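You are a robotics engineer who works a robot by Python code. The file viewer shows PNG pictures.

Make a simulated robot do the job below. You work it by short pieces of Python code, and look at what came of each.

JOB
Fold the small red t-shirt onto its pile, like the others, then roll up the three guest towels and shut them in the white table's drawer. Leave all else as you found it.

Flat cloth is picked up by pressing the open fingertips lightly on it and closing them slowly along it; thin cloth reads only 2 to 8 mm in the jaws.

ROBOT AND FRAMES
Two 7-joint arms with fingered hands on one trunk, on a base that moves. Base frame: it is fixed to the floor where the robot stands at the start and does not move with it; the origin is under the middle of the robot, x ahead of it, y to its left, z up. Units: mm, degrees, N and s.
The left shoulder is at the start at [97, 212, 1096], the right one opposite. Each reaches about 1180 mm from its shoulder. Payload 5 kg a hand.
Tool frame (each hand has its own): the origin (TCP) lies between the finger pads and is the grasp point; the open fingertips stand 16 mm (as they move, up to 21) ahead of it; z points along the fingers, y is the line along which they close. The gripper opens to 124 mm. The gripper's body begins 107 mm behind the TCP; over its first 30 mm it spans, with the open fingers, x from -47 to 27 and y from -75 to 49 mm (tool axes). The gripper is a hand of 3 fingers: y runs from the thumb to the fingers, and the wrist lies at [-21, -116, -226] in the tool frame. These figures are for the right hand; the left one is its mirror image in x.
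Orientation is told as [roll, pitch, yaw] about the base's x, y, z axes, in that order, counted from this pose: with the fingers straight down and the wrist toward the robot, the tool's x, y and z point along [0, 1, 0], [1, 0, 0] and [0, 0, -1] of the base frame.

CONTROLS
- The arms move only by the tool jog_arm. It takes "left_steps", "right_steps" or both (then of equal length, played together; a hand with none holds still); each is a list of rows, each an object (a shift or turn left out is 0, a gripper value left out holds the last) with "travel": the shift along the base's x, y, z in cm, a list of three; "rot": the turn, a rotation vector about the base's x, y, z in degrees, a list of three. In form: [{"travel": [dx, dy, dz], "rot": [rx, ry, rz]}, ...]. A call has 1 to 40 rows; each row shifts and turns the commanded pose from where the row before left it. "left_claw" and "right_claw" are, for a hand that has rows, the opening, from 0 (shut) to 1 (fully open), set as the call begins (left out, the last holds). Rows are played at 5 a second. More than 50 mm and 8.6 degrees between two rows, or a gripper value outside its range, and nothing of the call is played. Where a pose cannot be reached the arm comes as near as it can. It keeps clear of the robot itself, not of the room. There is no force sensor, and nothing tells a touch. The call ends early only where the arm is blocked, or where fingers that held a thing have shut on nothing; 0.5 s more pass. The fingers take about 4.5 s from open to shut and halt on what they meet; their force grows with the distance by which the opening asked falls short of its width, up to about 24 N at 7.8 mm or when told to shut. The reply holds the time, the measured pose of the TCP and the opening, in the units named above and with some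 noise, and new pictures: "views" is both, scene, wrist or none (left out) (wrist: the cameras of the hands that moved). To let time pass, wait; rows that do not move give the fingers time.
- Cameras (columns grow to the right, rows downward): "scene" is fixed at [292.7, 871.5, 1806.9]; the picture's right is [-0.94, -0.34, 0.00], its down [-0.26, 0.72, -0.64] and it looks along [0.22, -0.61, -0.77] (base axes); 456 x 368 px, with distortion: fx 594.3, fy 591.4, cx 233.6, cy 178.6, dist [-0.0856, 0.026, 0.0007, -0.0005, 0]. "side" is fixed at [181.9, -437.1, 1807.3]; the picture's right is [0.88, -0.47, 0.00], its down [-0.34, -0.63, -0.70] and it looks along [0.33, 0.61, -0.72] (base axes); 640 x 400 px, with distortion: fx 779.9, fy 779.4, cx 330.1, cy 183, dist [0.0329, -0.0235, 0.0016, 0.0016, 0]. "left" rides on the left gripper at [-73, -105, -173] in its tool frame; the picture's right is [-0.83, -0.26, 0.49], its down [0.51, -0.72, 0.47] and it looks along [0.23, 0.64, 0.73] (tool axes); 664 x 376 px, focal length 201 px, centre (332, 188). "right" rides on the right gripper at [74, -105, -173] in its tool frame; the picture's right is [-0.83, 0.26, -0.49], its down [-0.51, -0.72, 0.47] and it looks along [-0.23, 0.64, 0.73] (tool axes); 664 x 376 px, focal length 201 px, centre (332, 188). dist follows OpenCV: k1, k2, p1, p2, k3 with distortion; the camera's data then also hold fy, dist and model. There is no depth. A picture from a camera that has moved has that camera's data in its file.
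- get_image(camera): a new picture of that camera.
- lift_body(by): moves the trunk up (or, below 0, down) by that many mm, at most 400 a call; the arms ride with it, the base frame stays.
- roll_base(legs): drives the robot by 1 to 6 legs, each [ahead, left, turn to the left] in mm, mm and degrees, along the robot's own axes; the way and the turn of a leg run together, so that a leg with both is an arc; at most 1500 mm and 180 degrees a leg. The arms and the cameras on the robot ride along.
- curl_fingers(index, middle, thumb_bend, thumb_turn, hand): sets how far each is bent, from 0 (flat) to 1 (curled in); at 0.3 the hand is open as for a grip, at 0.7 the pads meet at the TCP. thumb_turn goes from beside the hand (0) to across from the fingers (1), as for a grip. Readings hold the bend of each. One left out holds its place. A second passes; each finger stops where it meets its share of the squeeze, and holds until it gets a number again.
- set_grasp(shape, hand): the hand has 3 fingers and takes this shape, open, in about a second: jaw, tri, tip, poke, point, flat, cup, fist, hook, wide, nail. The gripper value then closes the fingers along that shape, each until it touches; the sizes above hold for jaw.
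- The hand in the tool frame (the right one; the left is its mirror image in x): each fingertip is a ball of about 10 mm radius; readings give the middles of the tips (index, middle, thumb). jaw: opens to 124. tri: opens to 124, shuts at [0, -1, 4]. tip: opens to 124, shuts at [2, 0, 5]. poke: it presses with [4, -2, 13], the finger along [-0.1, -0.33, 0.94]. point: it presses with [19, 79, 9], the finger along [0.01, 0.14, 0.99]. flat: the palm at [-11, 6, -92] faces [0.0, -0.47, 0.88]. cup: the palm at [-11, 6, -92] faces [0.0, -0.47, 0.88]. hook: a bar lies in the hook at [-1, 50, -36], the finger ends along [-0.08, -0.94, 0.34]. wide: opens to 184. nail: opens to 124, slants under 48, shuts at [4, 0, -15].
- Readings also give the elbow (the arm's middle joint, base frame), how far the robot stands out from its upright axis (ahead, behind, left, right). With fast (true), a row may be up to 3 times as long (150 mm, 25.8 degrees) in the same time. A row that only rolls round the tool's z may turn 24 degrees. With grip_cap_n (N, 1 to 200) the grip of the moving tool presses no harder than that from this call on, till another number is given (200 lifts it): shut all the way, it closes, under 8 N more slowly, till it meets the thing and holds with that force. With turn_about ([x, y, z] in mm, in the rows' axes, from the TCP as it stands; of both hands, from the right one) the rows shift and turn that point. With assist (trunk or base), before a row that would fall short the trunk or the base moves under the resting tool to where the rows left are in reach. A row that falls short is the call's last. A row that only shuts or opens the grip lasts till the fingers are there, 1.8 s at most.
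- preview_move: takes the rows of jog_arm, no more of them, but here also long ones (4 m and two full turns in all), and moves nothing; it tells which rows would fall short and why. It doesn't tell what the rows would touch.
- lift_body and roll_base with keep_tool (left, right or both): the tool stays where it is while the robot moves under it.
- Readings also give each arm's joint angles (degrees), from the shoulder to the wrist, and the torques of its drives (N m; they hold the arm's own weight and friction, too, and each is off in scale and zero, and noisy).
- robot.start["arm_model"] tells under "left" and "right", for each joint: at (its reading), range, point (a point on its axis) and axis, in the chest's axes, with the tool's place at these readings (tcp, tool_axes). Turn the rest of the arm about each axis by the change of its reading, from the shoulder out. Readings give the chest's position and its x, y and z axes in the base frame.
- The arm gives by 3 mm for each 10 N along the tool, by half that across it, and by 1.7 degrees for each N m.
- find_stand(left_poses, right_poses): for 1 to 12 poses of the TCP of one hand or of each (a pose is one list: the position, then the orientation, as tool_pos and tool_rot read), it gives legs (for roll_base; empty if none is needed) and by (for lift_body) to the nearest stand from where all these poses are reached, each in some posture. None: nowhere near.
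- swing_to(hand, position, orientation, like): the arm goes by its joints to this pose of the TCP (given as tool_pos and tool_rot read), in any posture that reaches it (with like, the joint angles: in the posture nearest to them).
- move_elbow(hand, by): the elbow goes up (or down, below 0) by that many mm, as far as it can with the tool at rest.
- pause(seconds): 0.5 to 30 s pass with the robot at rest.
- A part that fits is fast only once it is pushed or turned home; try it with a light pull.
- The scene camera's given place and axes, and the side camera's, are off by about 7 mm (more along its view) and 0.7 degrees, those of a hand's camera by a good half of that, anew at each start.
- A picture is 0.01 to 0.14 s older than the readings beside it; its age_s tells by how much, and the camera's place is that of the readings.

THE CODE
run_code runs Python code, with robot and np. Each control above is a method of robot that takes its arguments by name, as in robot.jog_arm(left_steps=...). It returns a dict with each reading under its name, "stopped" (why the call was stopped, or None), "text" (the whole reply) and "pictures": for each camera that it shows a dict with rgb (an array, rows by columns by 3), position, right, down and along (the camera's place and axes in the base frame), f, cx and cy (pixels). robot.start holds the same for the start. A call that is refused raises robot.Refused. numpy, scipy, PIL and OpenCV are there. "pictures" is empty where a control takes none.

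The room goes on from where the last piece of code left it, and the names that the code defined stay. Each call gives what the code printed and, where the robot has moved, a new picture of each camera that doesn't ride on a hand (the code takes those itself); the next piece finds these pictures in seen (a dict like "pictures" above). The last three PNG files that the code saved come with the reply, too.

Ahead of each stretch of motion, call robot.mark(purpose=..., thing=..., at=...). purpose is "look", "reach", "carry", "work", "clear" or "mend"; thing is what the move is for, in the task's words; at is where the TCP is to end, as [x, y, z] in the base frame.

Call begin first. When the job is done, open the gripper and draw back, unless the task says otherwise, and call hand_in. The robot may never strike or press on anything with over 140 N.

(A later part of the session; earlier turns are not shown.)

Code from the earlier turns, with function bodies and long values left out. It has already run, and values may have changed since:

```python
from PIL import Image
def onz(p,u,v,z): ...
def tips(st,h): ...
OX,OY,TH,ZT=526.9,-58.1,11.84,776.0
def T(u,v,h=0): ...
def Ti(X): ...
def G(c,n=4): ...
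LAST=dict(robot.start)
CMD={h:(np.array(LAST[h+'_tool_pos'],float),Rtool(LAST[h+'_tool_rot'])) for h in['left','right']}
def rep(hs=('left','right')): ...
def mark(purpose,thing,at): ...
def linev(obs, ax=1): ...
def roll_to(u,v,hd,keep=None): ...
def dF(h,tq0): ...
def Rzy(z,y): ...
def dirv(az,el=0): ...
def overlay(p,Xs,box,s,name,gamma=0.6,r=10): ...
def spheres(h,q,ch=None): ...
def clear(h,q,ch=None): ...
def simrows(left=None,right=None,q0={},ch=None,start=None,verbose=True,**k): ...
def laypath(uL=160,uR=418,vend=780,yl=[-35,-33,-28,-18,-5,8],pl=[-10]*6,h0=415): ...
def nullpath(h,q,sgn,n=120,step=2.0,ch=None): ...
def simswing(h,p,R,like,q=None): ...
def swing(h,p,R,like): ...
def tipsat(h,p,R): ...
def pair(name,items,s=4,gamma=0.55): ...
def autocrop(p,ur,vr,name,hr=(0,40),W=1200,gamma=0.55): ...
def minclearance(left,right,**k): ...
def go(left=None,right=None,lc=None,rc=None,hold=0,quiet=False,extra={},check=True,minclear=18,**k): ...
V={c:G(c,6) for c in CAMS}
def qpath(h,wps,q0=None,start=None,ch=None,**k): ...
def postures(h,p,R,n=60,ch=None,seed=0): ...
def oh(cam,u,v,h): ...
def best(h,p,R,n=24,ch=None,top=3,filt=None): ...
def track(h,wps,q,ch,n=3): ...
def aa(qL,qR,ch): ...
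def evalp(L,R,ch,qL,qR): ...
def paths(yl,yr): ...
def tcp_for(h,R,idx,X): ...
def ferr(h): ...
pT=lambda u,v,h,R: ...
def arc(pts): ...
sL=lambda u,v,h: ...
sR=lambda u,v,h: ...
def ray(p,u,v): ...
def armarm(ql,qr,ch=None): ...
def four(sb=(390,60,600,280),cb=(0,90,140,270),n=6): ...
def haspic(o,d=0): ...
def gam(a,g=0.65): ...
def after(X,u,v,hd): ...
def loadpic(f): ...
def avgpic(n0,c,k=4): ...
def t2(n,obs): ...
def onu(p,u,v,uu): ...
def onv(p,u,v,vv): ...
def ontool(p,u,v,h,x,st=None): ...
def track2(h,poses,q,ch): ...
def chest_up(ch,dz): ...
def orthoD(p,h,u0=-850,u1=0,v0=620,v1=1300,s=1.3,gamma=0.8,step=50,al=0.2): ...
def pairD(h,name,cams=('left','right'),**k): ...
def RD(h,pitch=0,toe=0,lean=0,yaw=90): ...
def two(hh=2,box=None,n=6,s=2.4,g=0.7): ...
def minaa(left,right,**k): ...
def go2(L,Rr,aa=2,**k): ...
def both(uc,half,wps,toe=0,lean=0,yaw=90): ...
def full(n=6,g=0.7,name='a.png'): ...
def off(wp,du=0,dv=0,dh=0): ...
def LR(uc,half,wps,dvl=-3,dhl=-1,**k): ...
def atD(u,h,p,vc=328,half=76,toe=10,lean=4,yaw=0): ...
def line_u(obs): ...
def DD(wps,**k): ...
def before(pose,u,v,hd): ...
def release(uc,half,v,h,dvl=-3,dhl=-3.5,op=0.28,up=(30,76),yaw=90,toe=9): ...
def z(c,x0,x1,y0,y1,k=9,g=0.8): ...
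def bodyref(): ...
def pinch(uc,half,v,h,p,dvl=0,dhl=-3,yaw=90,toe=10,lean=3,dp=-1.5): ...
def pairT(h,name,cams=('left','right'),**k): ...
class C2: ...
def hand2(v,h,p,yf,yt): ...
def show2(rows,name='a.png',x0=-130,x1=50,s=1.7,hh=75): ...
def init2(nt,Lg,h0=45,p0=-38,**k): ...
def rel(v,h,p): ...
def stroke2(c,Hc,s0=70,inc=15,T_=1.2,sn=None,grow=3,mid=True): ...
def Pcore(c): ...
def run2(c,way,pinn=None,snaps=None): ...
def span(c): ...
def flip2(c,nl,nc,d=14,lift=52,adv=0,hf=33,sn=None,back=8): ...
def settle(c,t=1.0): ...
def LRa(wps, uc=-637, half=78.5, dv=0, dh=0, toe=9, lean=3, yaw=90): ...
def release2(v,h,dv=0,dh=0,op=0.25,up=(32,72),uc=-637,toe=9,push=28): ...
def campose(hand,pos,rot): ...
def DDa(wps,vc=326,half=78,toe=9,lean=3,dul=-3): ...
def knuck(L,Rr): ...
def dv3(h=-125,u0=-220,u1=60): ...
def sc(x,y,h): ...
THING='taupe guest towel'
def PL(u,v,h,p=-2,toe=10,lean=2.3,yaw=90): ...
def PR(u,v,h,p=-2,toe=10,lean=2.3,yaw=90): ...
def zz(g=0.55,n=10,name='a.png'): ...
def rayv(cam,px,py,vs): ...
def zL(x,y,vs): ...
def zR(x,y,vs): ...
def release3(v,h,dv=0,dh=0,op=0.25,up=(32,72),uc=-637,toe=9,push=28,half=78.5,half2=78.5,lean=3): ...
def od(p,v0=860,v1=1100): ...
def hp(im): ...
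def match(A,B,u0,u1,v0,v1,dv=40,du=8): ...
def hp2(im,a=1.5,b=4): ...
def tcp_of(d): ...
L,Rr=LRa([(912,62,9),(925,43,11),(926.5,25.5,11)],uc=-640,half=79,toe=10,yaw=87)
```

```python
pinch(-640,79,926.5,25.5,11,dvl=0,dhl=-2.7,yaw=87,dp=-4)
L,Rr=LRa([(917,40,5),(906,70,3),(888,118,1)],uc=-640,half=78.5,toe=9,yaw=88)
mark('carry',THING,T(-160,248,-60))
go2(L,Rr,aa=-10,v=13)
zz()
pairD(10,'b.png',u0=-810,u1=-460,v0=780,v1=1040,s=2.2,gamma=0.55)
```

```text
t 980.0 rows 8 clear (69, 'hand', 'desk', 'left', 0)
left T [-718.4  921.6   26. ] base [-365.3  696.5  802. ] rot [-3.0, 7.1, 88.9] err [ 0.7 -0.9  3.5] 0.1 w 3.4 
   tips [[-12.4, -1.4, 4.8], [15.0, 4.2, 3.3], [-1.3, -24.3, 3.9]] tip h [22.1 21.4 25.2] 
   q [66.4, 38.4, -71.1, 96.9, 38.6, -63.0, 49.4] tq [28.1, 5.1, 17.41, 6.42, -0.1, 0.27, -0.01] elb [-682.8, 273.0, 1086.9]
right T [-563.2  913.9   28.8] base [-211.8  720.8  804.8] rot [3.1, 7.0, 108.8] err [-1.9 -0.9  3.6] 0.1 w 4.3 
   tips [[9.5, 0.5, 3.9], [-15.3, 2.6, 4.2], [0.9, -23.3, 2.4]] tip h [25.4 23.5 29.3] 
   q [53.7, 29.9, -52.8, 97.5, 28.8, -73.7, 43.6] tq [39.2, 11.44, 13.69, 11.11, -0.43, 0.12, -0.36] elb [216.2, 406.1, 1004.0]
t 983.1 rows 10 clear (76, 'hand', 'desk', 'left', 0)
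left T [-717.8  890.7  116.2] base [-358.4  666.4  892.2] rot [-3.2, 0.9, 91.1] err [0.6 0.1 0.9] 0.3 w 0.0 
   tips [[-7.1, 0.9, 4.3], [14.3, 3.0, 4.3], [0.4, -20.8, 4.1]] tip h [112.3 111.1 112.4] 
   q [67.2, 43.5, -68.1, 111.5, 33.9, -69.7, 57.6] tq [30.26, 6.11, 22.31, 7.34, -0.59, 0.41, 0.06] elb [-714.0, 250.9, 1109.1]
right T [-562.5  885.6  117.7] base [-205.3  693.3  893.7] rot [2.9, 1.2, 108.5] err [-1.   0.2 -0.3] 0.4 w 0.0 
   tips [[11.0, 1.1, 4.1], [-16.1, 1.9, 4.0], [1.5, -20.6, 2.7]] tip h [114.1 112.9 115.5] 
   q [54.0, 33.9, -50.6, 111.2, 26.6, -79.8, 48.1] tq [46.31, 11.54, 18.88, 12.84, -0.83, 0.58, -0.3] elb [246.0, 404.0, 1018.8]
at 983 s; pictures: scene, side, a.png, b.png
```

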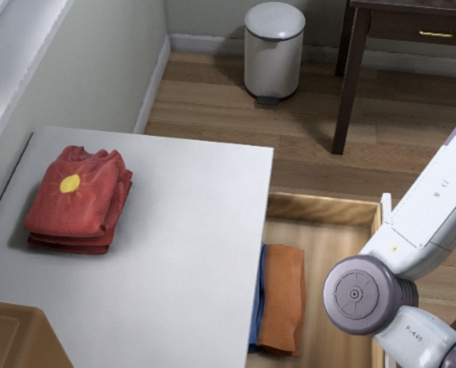

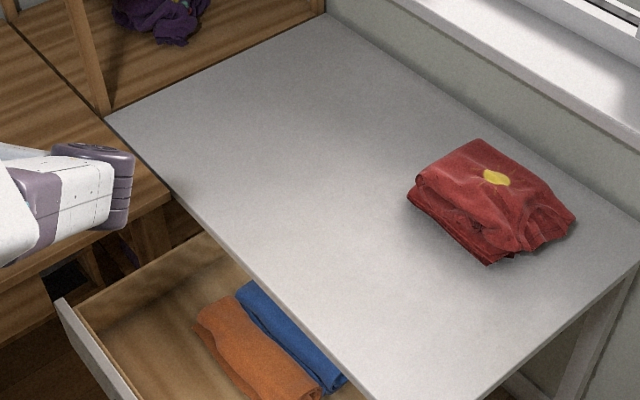

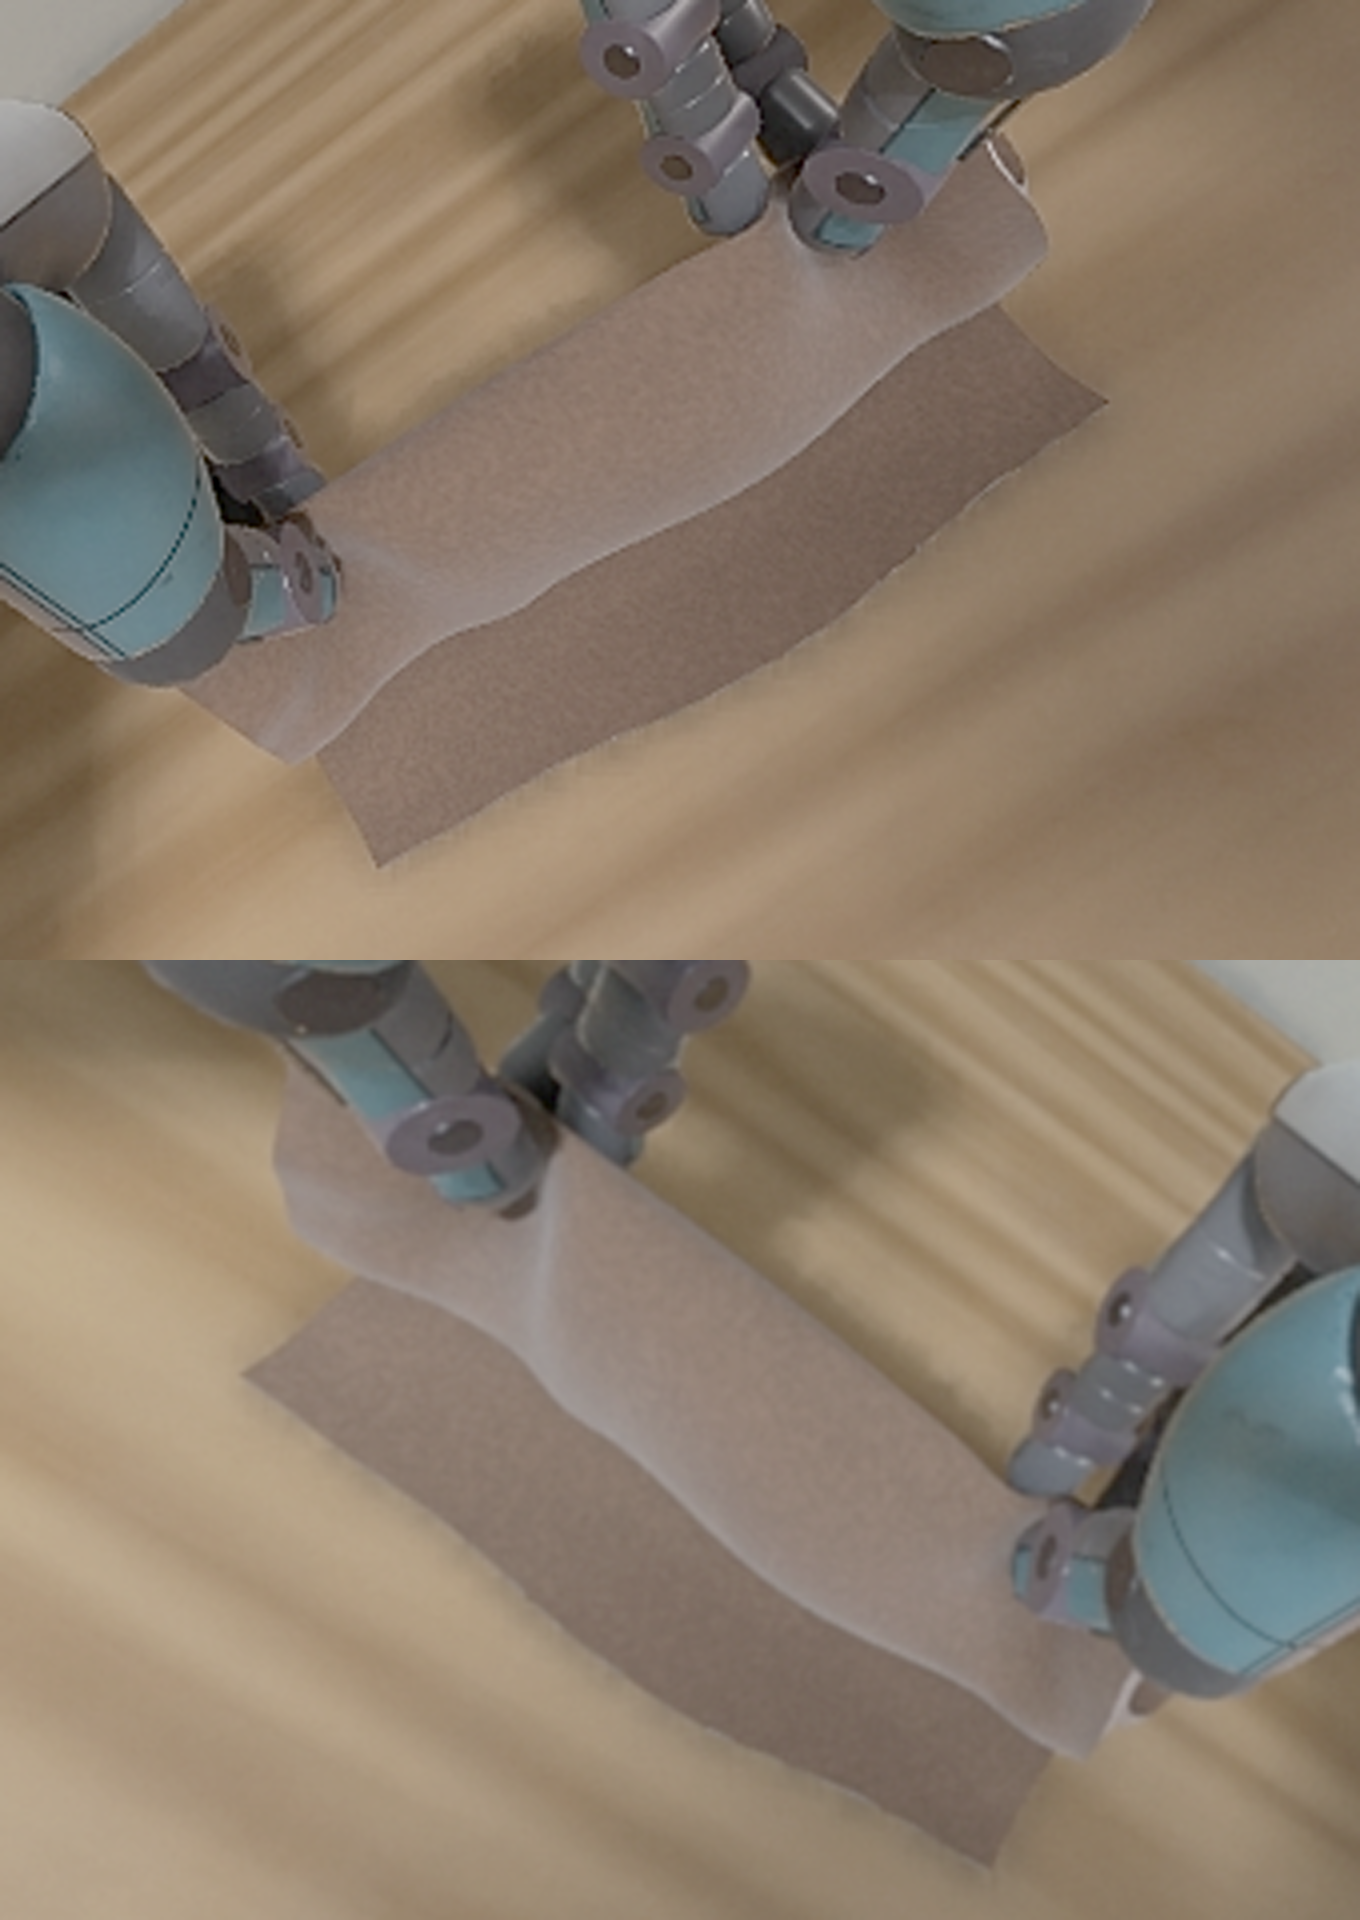

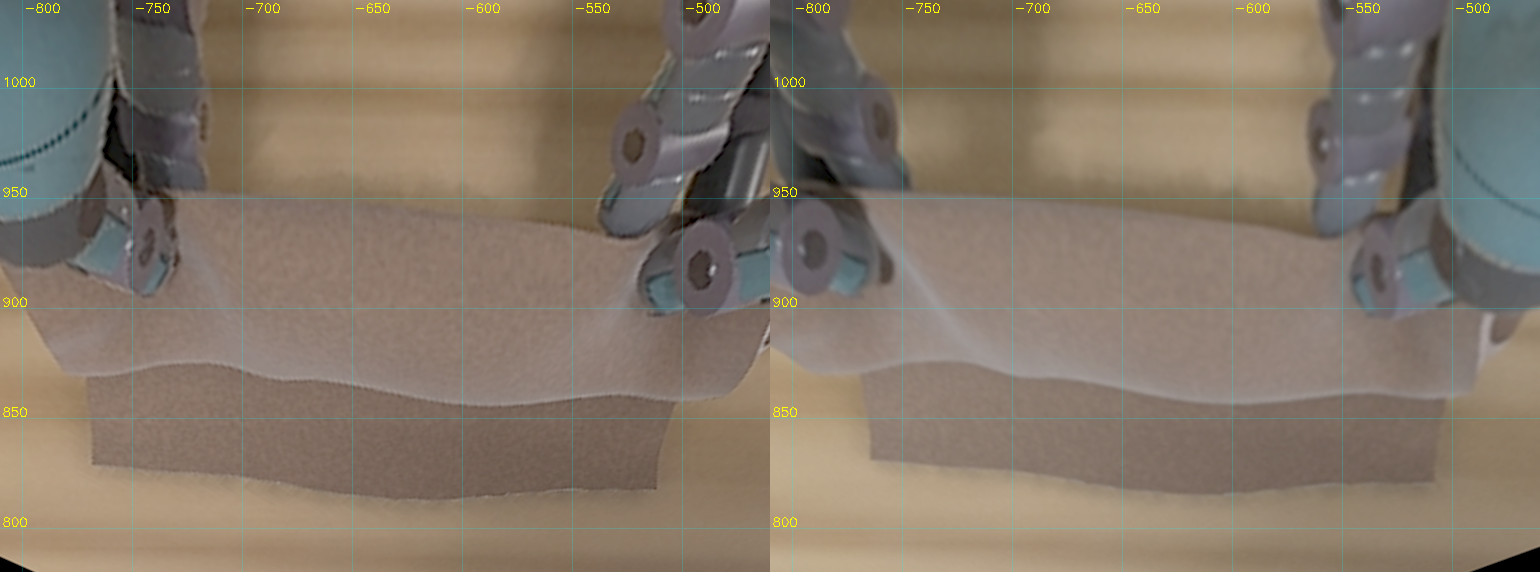

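```python
rep()
full(name='a.png')
```

```text
left T [-717.8  890.7  116.2] base [-358.4  666.4  892.2] rot [-3.2, 0.9, 91.1] err [0.6 0.1 0.9] 0.3 w 0.0 
   tips [[-7.1, 0.9, 4.3], [14.3, 3.0, 4.3], [0.4, -20.8, 4.1]] tip h [112.3 111.1 112.4] 
   q [67.2, 43.5, -68.1, 111.5, 33.9, -69.7, 57.6] tq [30.26, 6.11, 22.31, 7.34, -0.59, 0.41, 0.06] elb [-714.0, 250.9, 1109.1]
right T [-562.5  885.6  117.7] base [-205.3  693.3  893.7] rot [2.9, 1.2, 108.5] err [-1.   0.2 -0.3] 0.4 w 0.0 
   tips [[11.0, 1.1, 4.1], [-16.1, 1.9, 4.0], [1.5, -20.6, 2.7]] tip h [114.1 112.9 115.5] 
   q [54.0, 33.9, -50.6, 111.2, 26.6, -79.8, 48.1] tq [46.31, 11.54, 18.88, 12.84, -0.83, 0.58, -0.3] elb [246.0, 404.0, 1018.8]
at 983 s; pictures: a.png
```

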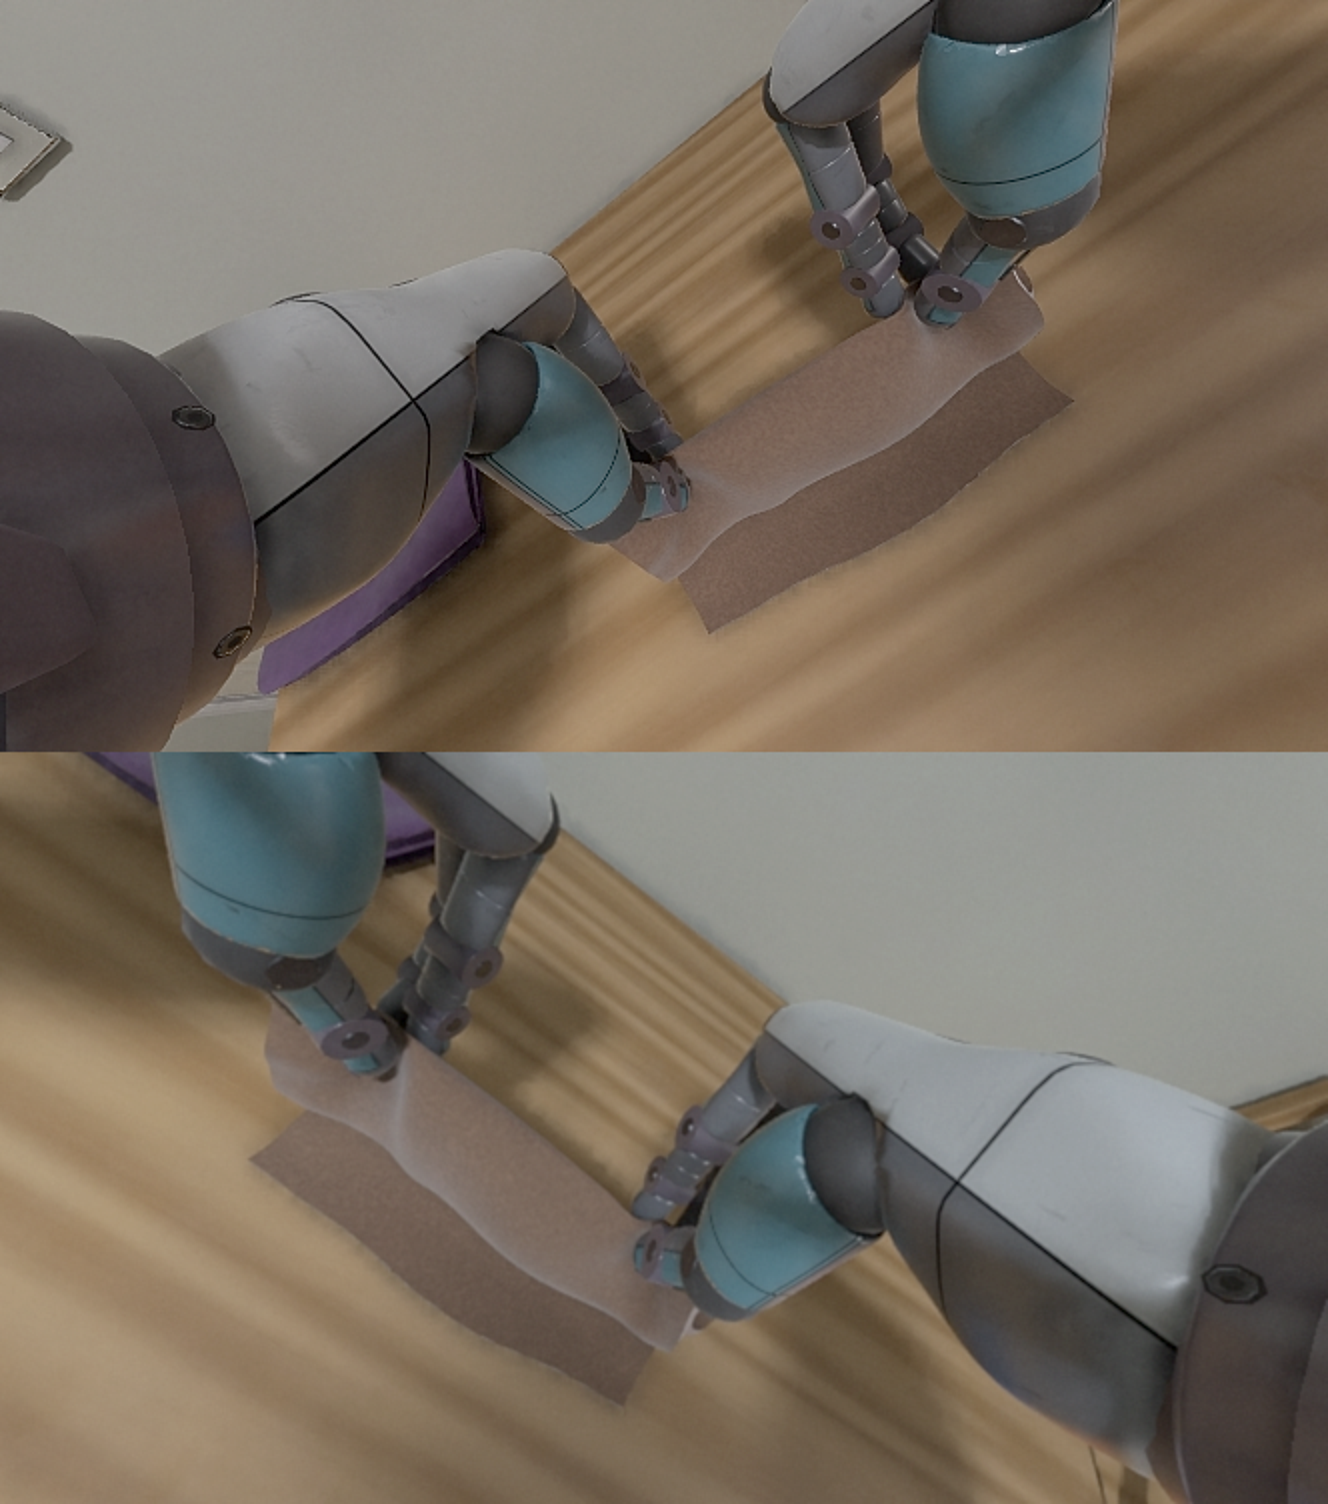

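```python
Ld,Rd=DDa([(-215,170,5)])
Lb=[before(Ld[0],-790,215,10)];Rb=[before(Rd[0],-790,215,10)]
print(Ti(Lb[0][0]),Ti(Rb[0][0]),Ti(CMD['left'][0]),Ti(CMD['right'][0]))
q,st=simrows(Lb,Rb)
print(minaa(Lb,Rb))
import os
print(os.listdir('.')[:60])
```

```text
[-717.25295172  807.49374034  167.3       ] [-563.61267975  780.29692379  170.        ] [-718.45217992  890.73961049  115.3       ] [-561.54782008  885.26038951  118.        ]
left 5 rows err 0.0 clear (175, 'hand', 'desk', 0) q [ 70.  49. -68. 123.  43. -74.  52.] elb [-1183.   545.   362.] wr [-781.  729.  401.]
right 5 rows err 0.0 clear (177, 'hand', 'desk', 0) q [ 51.  35. -49. 127.  26. -98.  61.] elb [-170.  493.  236.] wr [-534.  683.  403.]
  arm-arm (2, 'cam', 'cam', 4)
(2, 'cam', 'cam')
['now.json', '.link', 'r.png', 'o_scene.png', '.new', 'a.png', '.mark', 'o_left.png', 'c.png', 'scene.png', '.shown', 'l.png', 'printed.txt', 'left.png', 'pics', 'o_side.png', 'side.png', 'b.png', 'right.png']
at 983 s; pictures: none, as the robot has not moved
```

```python
L1,R1=LRa([(872,152,2)],uc=-640,half=78.5,toe=9,yaw=86)
L=L1+Lb;Rr=R1+Rb
THING='taupe guest towel'
mark('carry',THING,Rr[-1][0])
go2(L,Rr,aa=-10,v=14,w=4)
full(name='a.png')
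```

```text
t 985.7 rows 11 clear (173, 'hand', 'desk', 'left', 0)
left T [-717.3  807.3  167.5] base [-340.8  584.8  943.5] rot [-3.2, 5.0, 81.9] err [-0.  -0.2  0.2] 0.3 w 0.0 
   tips [[-7.1, 0.9, 4.3], [14.8, 2.2, 5.2], [0.0, -21.9, 4.3]] tip h [163.5 161.3 165.1] 
   q [69.9, 48.7, -68.2, 123.1, 43.5, -73.9, 52.9] tq [27.89, 6.37, 21.74, 5.9, -0.59, 0.5, -0.05] elb [-743.0, 232.9, 1140.0]
right T [-565.5  780.   169.6] base [-186.6  589.3  945.6] rot [3.0, 4.8, 99.8] err [-1.8 -0.7 -0.4] 0.2 w 0.0 
   tips [[11.0, 1.1, 4.1], [-16.1, 1.9, 4.0], [-0.2, -20.8, 2.8]] tip h [166.  164.6 168.5] 
   q [51.4, 35.1, -49.3, 127.3, 25.5, -98.2, 61.3] tq [40.37, 12.09, 17.27, 11.84, -0.92, 0.13, -0.39] elb [258.0, 389.0, 1012.0]
at 987 s; pictures: scene, side, a.png
```

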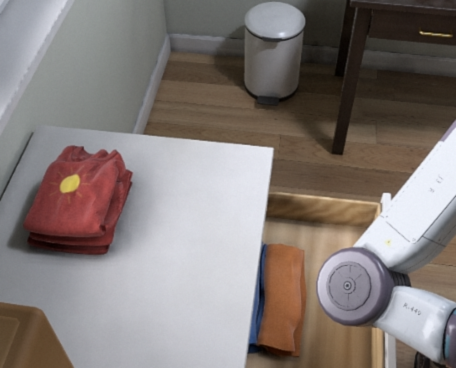

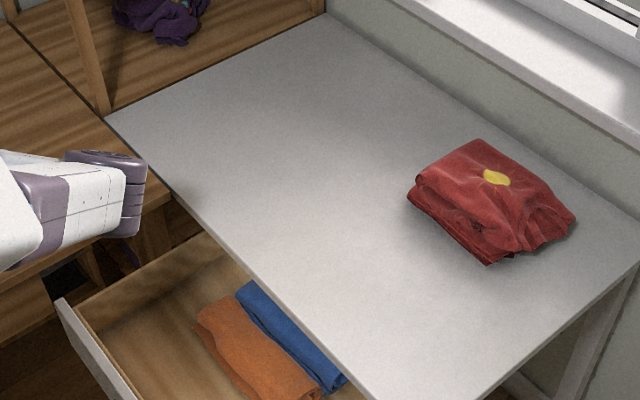

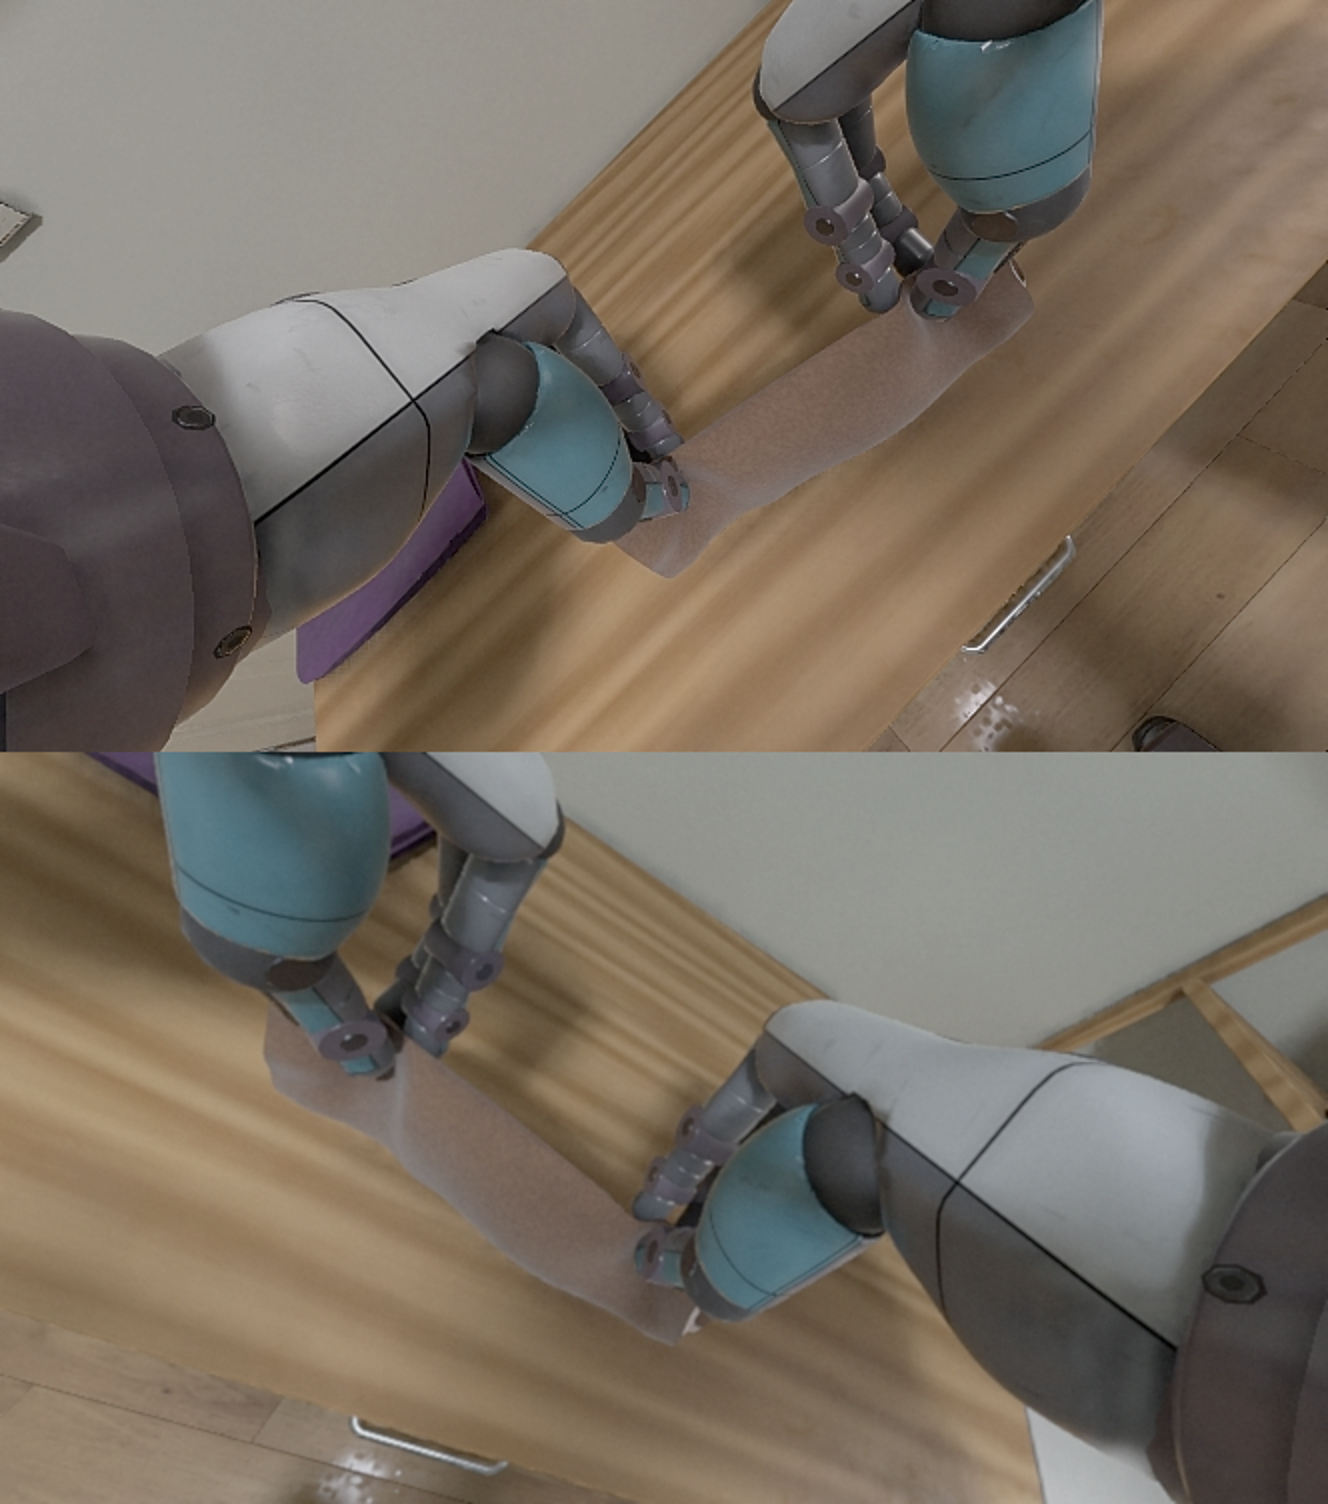

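```python
mark('carry',THING,Rd[0][0])
roll_to(-790,215,10)
full(name='a.png')
```

```text
t 990.5 base [-291.6, -3.6, 21.3] [-790.  221.    0.] 9.5 chest [-272.4, 4.2, 1339.1] [[0.8922, 0.3495, -0.286], [-0.3648, 0.9311, -0.0002], [0.2662, 0.1045, 0.9582]] [660.0, 260.0, 640.0, 560.0]
left T [-219.2  407.   167.3] base [228.8 295.3 943.3] rot [-3.3, 5.1, 2.7] err [0. 0. 0.] 0.0 w 0.0 
   tips [[-7.1, 0.9, 4.3], [15.3, -0.1, 3.7], [-5.1, -21.6, 4.1]] tip h [163.4 162.8 165.4] 
   q [69.9, 48.6, -68.3, 123.0, 43.6, -74.0, 52.9] tq [26.92, 6.94, 22.58, 6.25, -0.64, 0.46, -0.02] elb [-192.0, 623.8, 1139.9]
right T [-217.2  253.1  169.3] base [262.4 145.1 945.3] rot [3.0, 4.8, 20.6] err [0. 0. 0.] 0.0 w 0.0 
   tips [[9.7, -0.3, 4.7], [-16.0, 2.8, 4.5], [-2.0, -20.2, 3.0]] tip h [165.2 163.8 167.9] 
   q [51.4, 35.1, -49.3, 127.2, 25.5, -98.2, 61.3] tq [39.52, 11.27, 16.45, 12.32, -1.06, 0.02, -0.38] elb [149.0, -330.1, 1011.9]
at 991 s; pictures: scene, side, a.png
```

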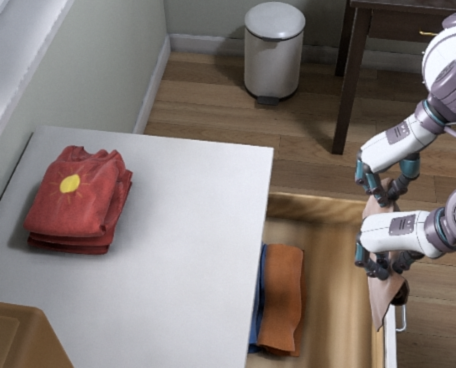

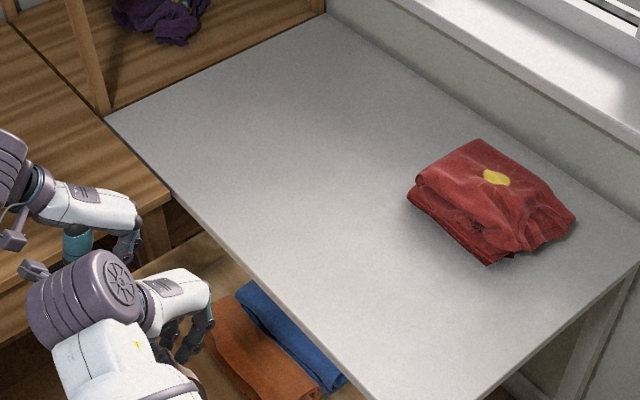

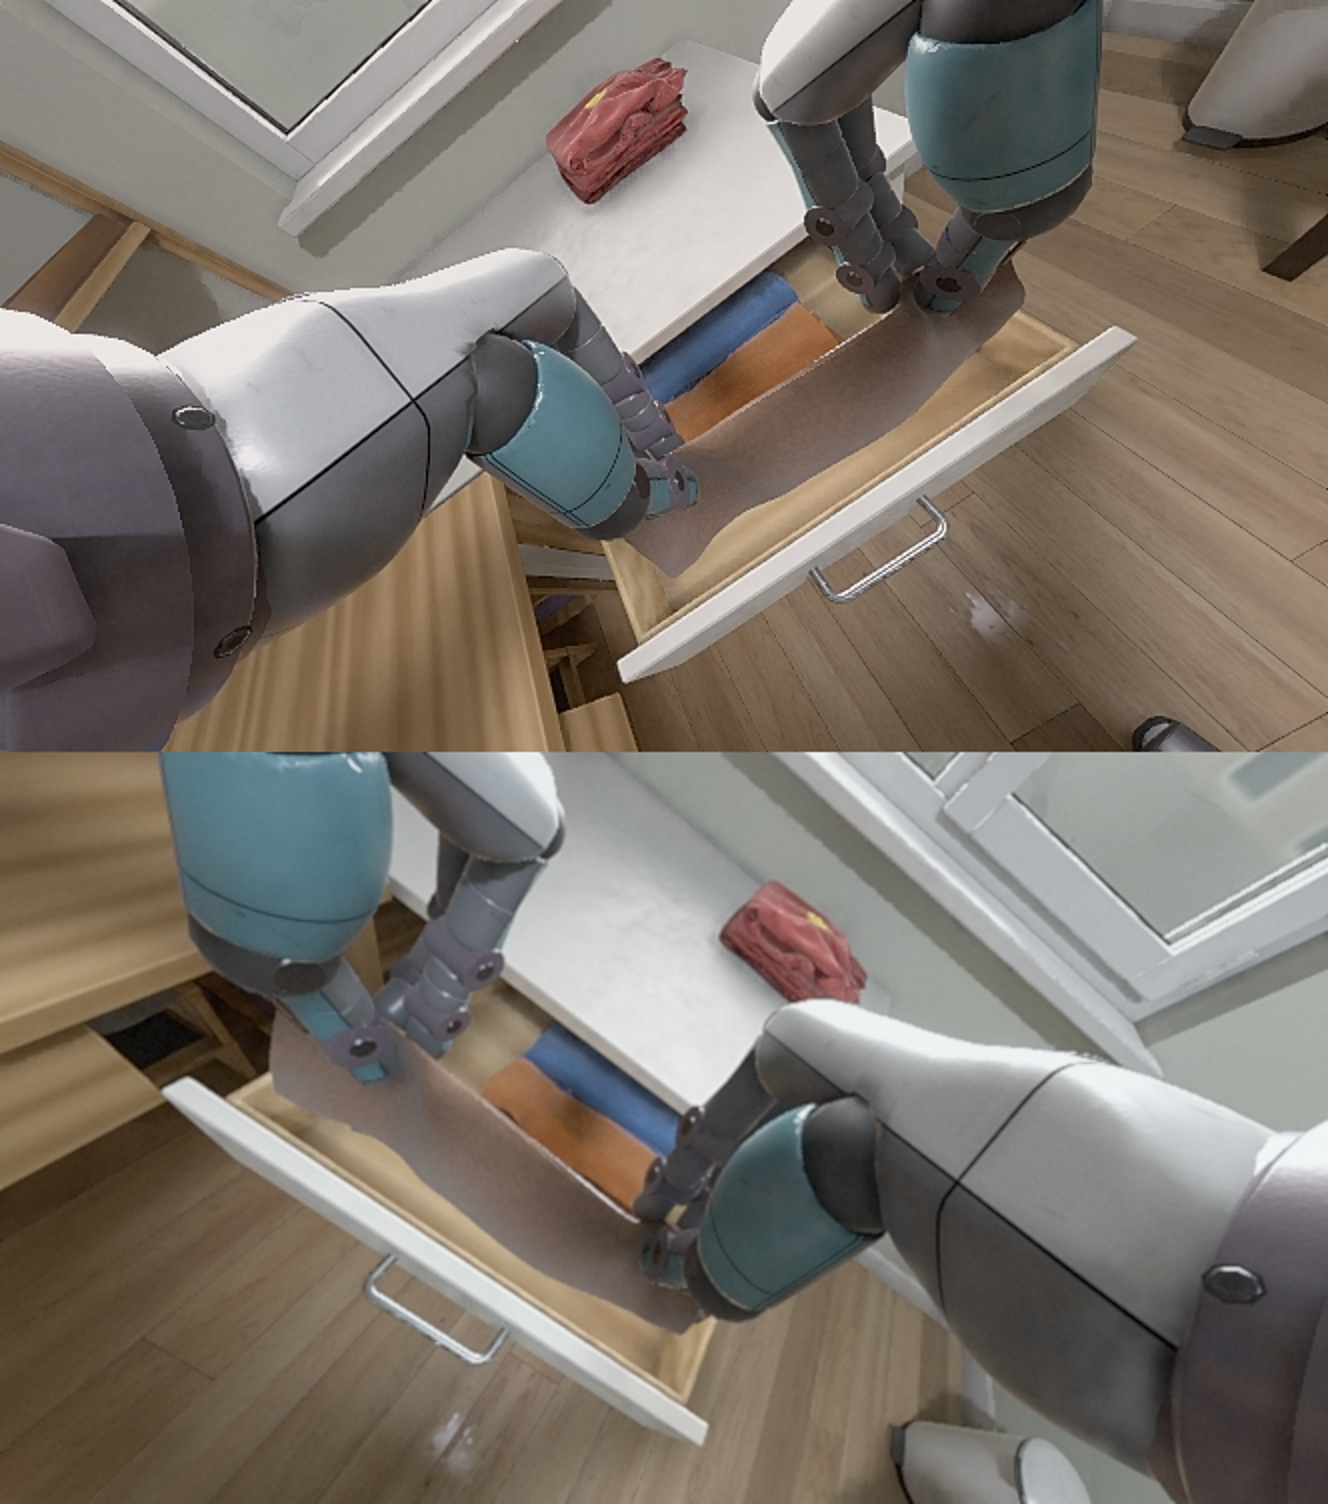

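```python
for c in ['scene','side']: V[c]=G(c,8)
Image.fromarray(gam(V['scene']['rgb'][170:368,330:456],0.7)).resize((882,1386),Image.BICUBIC).save('c.png')
Image.fromarray(gam(V['side']['rgb'][250:400,100:300],0.7)).resize((1200,900),Image.BICUBIC).save('b.png')
```

```text
at 991 s; pictures: c.png, b.png
```

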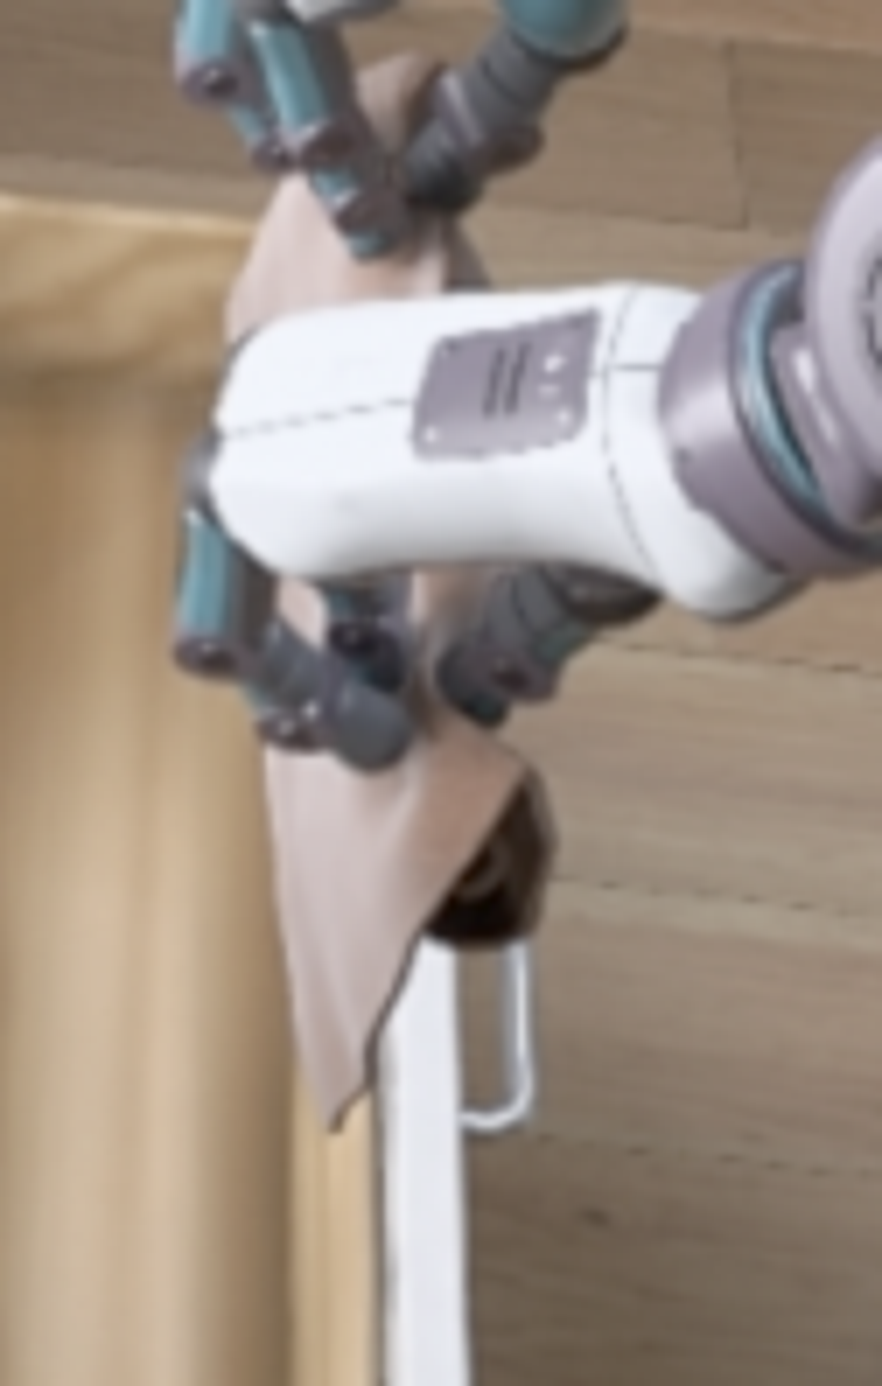

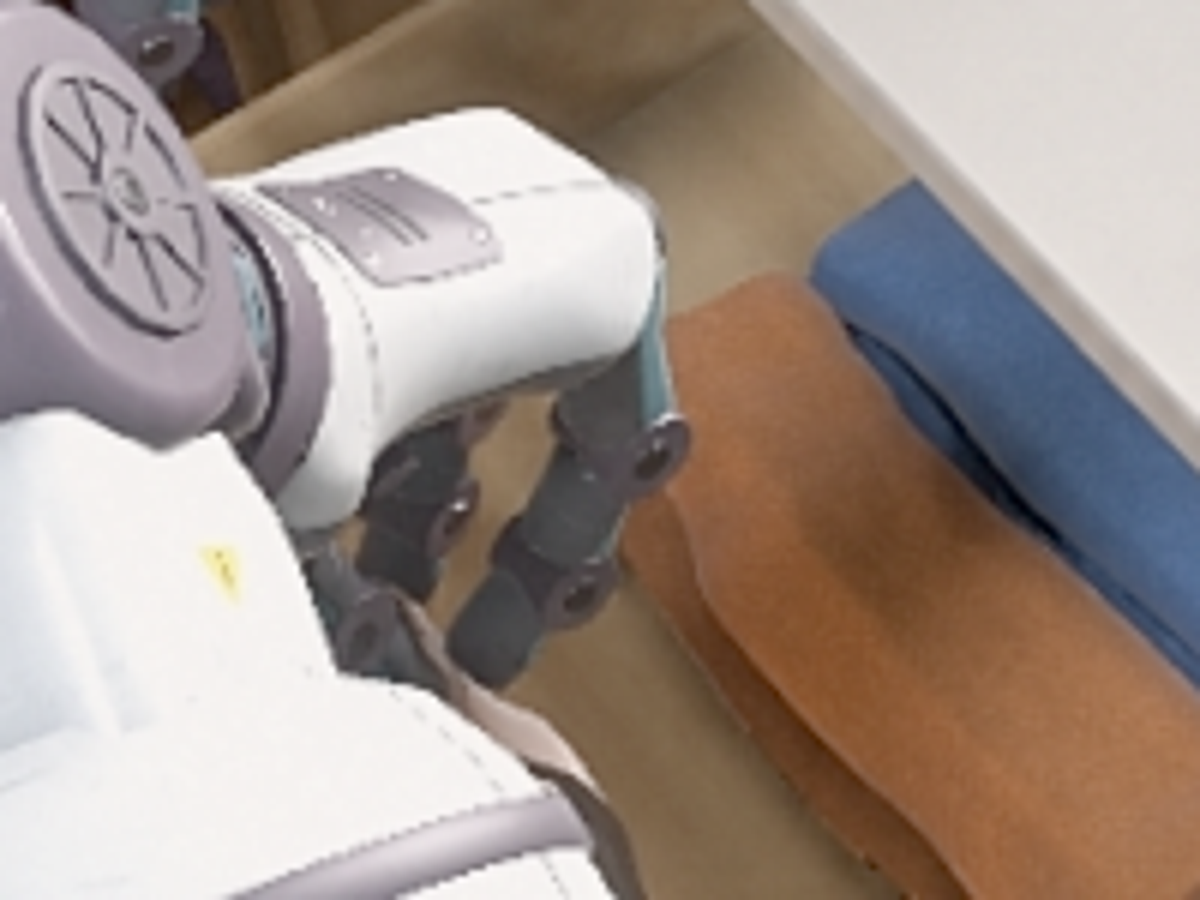

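```python
def onv(x,y,v,x0=330,y0=170,k=7):
    a=Ti(onz(V['scene'],x0+x/k-0.43,y0+y/k-0.43,ZT+200));b=Ti(onz(V['scene'],x0+x/k-0.43,y0+y/k-0.43,ZT-200))
    t=(v-a[1])/(b[1]-a[1]);return (a+t*(b-a)).round(0)
for v in (450,457,464):
    print(v,[onv(x,y,v) for x,y in [(335,1130),(375,1060),(420,930),(530,765),(555,850),(530,930),(470,945),(480,865)]])
```

```text
450 [array([-237.,  450.,   16.]), array([-239.,  450.,   57.]), array([-236.,  450.,  127.]), array([-245.,  450.,  208.]), array([-259.,  450.,  172.]), array([-261.,  450.,  133.]), array([-249.,  450.,  122.]), array([-243.,  450.,  161.])]
457 [array([-234.,  457.,   30.]), array([-236.,  457.,   71.]), array([-233.,  457.,  139.]), array([-242.,  457.,  219.]), array([-256.,  457.,  184.]), array([-258.,  457.,  145.]), array([-246.,  457.,  135.]), array([-241.,  457.,  173.])]
464 [array([-231.,  464.,   43.]), array([-233.,  464.,   84.]), array([-231.,  464.,  152.]), array([-239.,  464.,  231.]), array([-253.,  464.,  195.]), array([-255.,  464.,  158.]), array([-244.,  464.,  147.]), array([-238.,  464.,  185.])]
at 991 s; pictures: none, as the robot has not moved
```

```python
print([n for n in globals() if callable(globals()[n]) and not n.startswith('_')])
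print(Ti(tips(LAST,'left')).round(0),Ti(tips(LAST,'right')).round(0))
print('left index tip', onv(375,735,420),onv(375,735,415), 'thumb',onv(475,690,409))
print('right', onv(375,225,262),'thumb',onv(440,180,252))
```

```text
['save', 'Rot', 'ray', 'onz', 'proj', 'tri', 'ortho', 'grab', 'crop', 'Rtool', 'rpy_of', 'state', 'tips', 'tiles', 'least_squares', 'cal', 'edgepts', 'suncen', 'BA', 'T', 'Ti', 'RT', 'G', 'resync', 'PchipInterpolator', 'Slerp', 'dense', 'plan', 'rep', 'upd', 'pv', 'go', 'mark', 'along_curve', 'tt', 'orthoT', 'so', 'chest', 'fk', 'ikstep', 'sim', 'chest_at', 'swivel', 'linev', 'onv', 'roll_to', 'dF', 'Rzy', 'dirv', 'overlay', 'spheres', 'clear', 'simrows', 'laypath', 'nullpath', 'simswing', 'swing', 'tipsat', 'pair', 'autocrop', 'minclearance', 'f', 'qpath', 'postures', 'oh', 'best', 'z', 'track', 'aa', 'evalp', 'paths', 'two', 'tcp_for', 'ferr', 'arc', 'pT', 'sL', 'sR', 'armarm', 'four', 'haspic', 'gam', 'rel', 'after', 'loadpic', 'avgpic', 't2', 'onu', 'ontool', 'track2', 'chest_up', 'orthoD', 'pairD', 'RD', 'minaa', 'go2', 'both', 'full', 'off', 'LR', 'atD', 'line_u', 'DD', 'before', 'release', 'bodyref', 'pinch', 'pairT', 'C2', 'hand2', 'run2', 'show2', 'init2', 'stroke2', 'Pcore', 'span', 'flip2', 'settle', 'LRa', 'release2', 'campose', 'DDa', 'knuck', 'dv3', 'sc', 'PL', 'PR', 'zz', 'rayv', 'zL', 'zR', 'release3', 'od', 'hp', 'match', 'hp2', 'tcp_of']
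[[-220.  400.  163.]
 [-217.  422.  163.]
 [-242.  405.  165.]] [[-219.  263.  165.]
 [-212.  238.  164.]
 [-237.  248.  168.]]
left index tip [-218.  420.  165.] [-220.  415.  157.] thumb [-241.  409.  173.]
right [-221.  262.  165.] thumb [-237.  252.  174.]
at 991 s; pictures: none, as the robot has not moved
```

```python
wps=[(-205,75,5),(-201,16,5),(-180,-2,5),(-155,-22,4),(-132,-43,2),(-114,-60,-2)]
L,Rr=DDa(wps)
print(minclearance(L,Rr,v=16),minaa(L,Rr,v=16))
mark('carry',THING,Rr[-1][0])
go2(L,Rr,aa=-10,v=16,minclear=12)
dv3(h=-128,u0=-270,u1=-40)
```

```text
(58, 'hand', 'table', 'right', 18) (1, 'cam', 'cam')
t 995.1 rows 19 clear (58, 'hand', 'table', 'right', 18)
left T [-117.9  403.   -62.6] base [328.8 312.1 713.4] rot [-3.2, -1.8, 2.8] err [-0.7 -1.2  0.1] 0.3 w 0.0 
   tips [[-6.7, 1.9, 4.2], [15.3, -0.1, 3.7], [-5.6, -20.4, 4.4]] tip h [-66.4 -67.1 -67.3] 
   q [58.2, 37.0, -72.6, 93.7, 24.9, -47.7, 49.6] tq [29.28, 6.78, 20.82, 10.23, -0.62, 0.66, -0.01] elb [-170.0, 550.9, 1040.0]
right T [-114.4  248.2  -59.9] base [364.  161.3 716.1] rot [2.9, -1.9, 20.8] err [-0.4  0.1  0.1] 0.1 w 0.0 
   tips [[9.7, -0.3, 4.7], [-16.0, 2.8, 4.5], [-2.4, -18.7, 3.5]] tip h [-64.1 -65.1 -64.1] 
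   q [42.9, 32.0, -54.4, 99.2, 9.0, -64.2, 58.6] tq [38.88, 12.51, 16.75, 16.01, -1.07, 0.44, -0.33] elb [97.9, -324.2, 966.0]
at 995 s; pictures: scene, side, a.png, b.png, c.png
```

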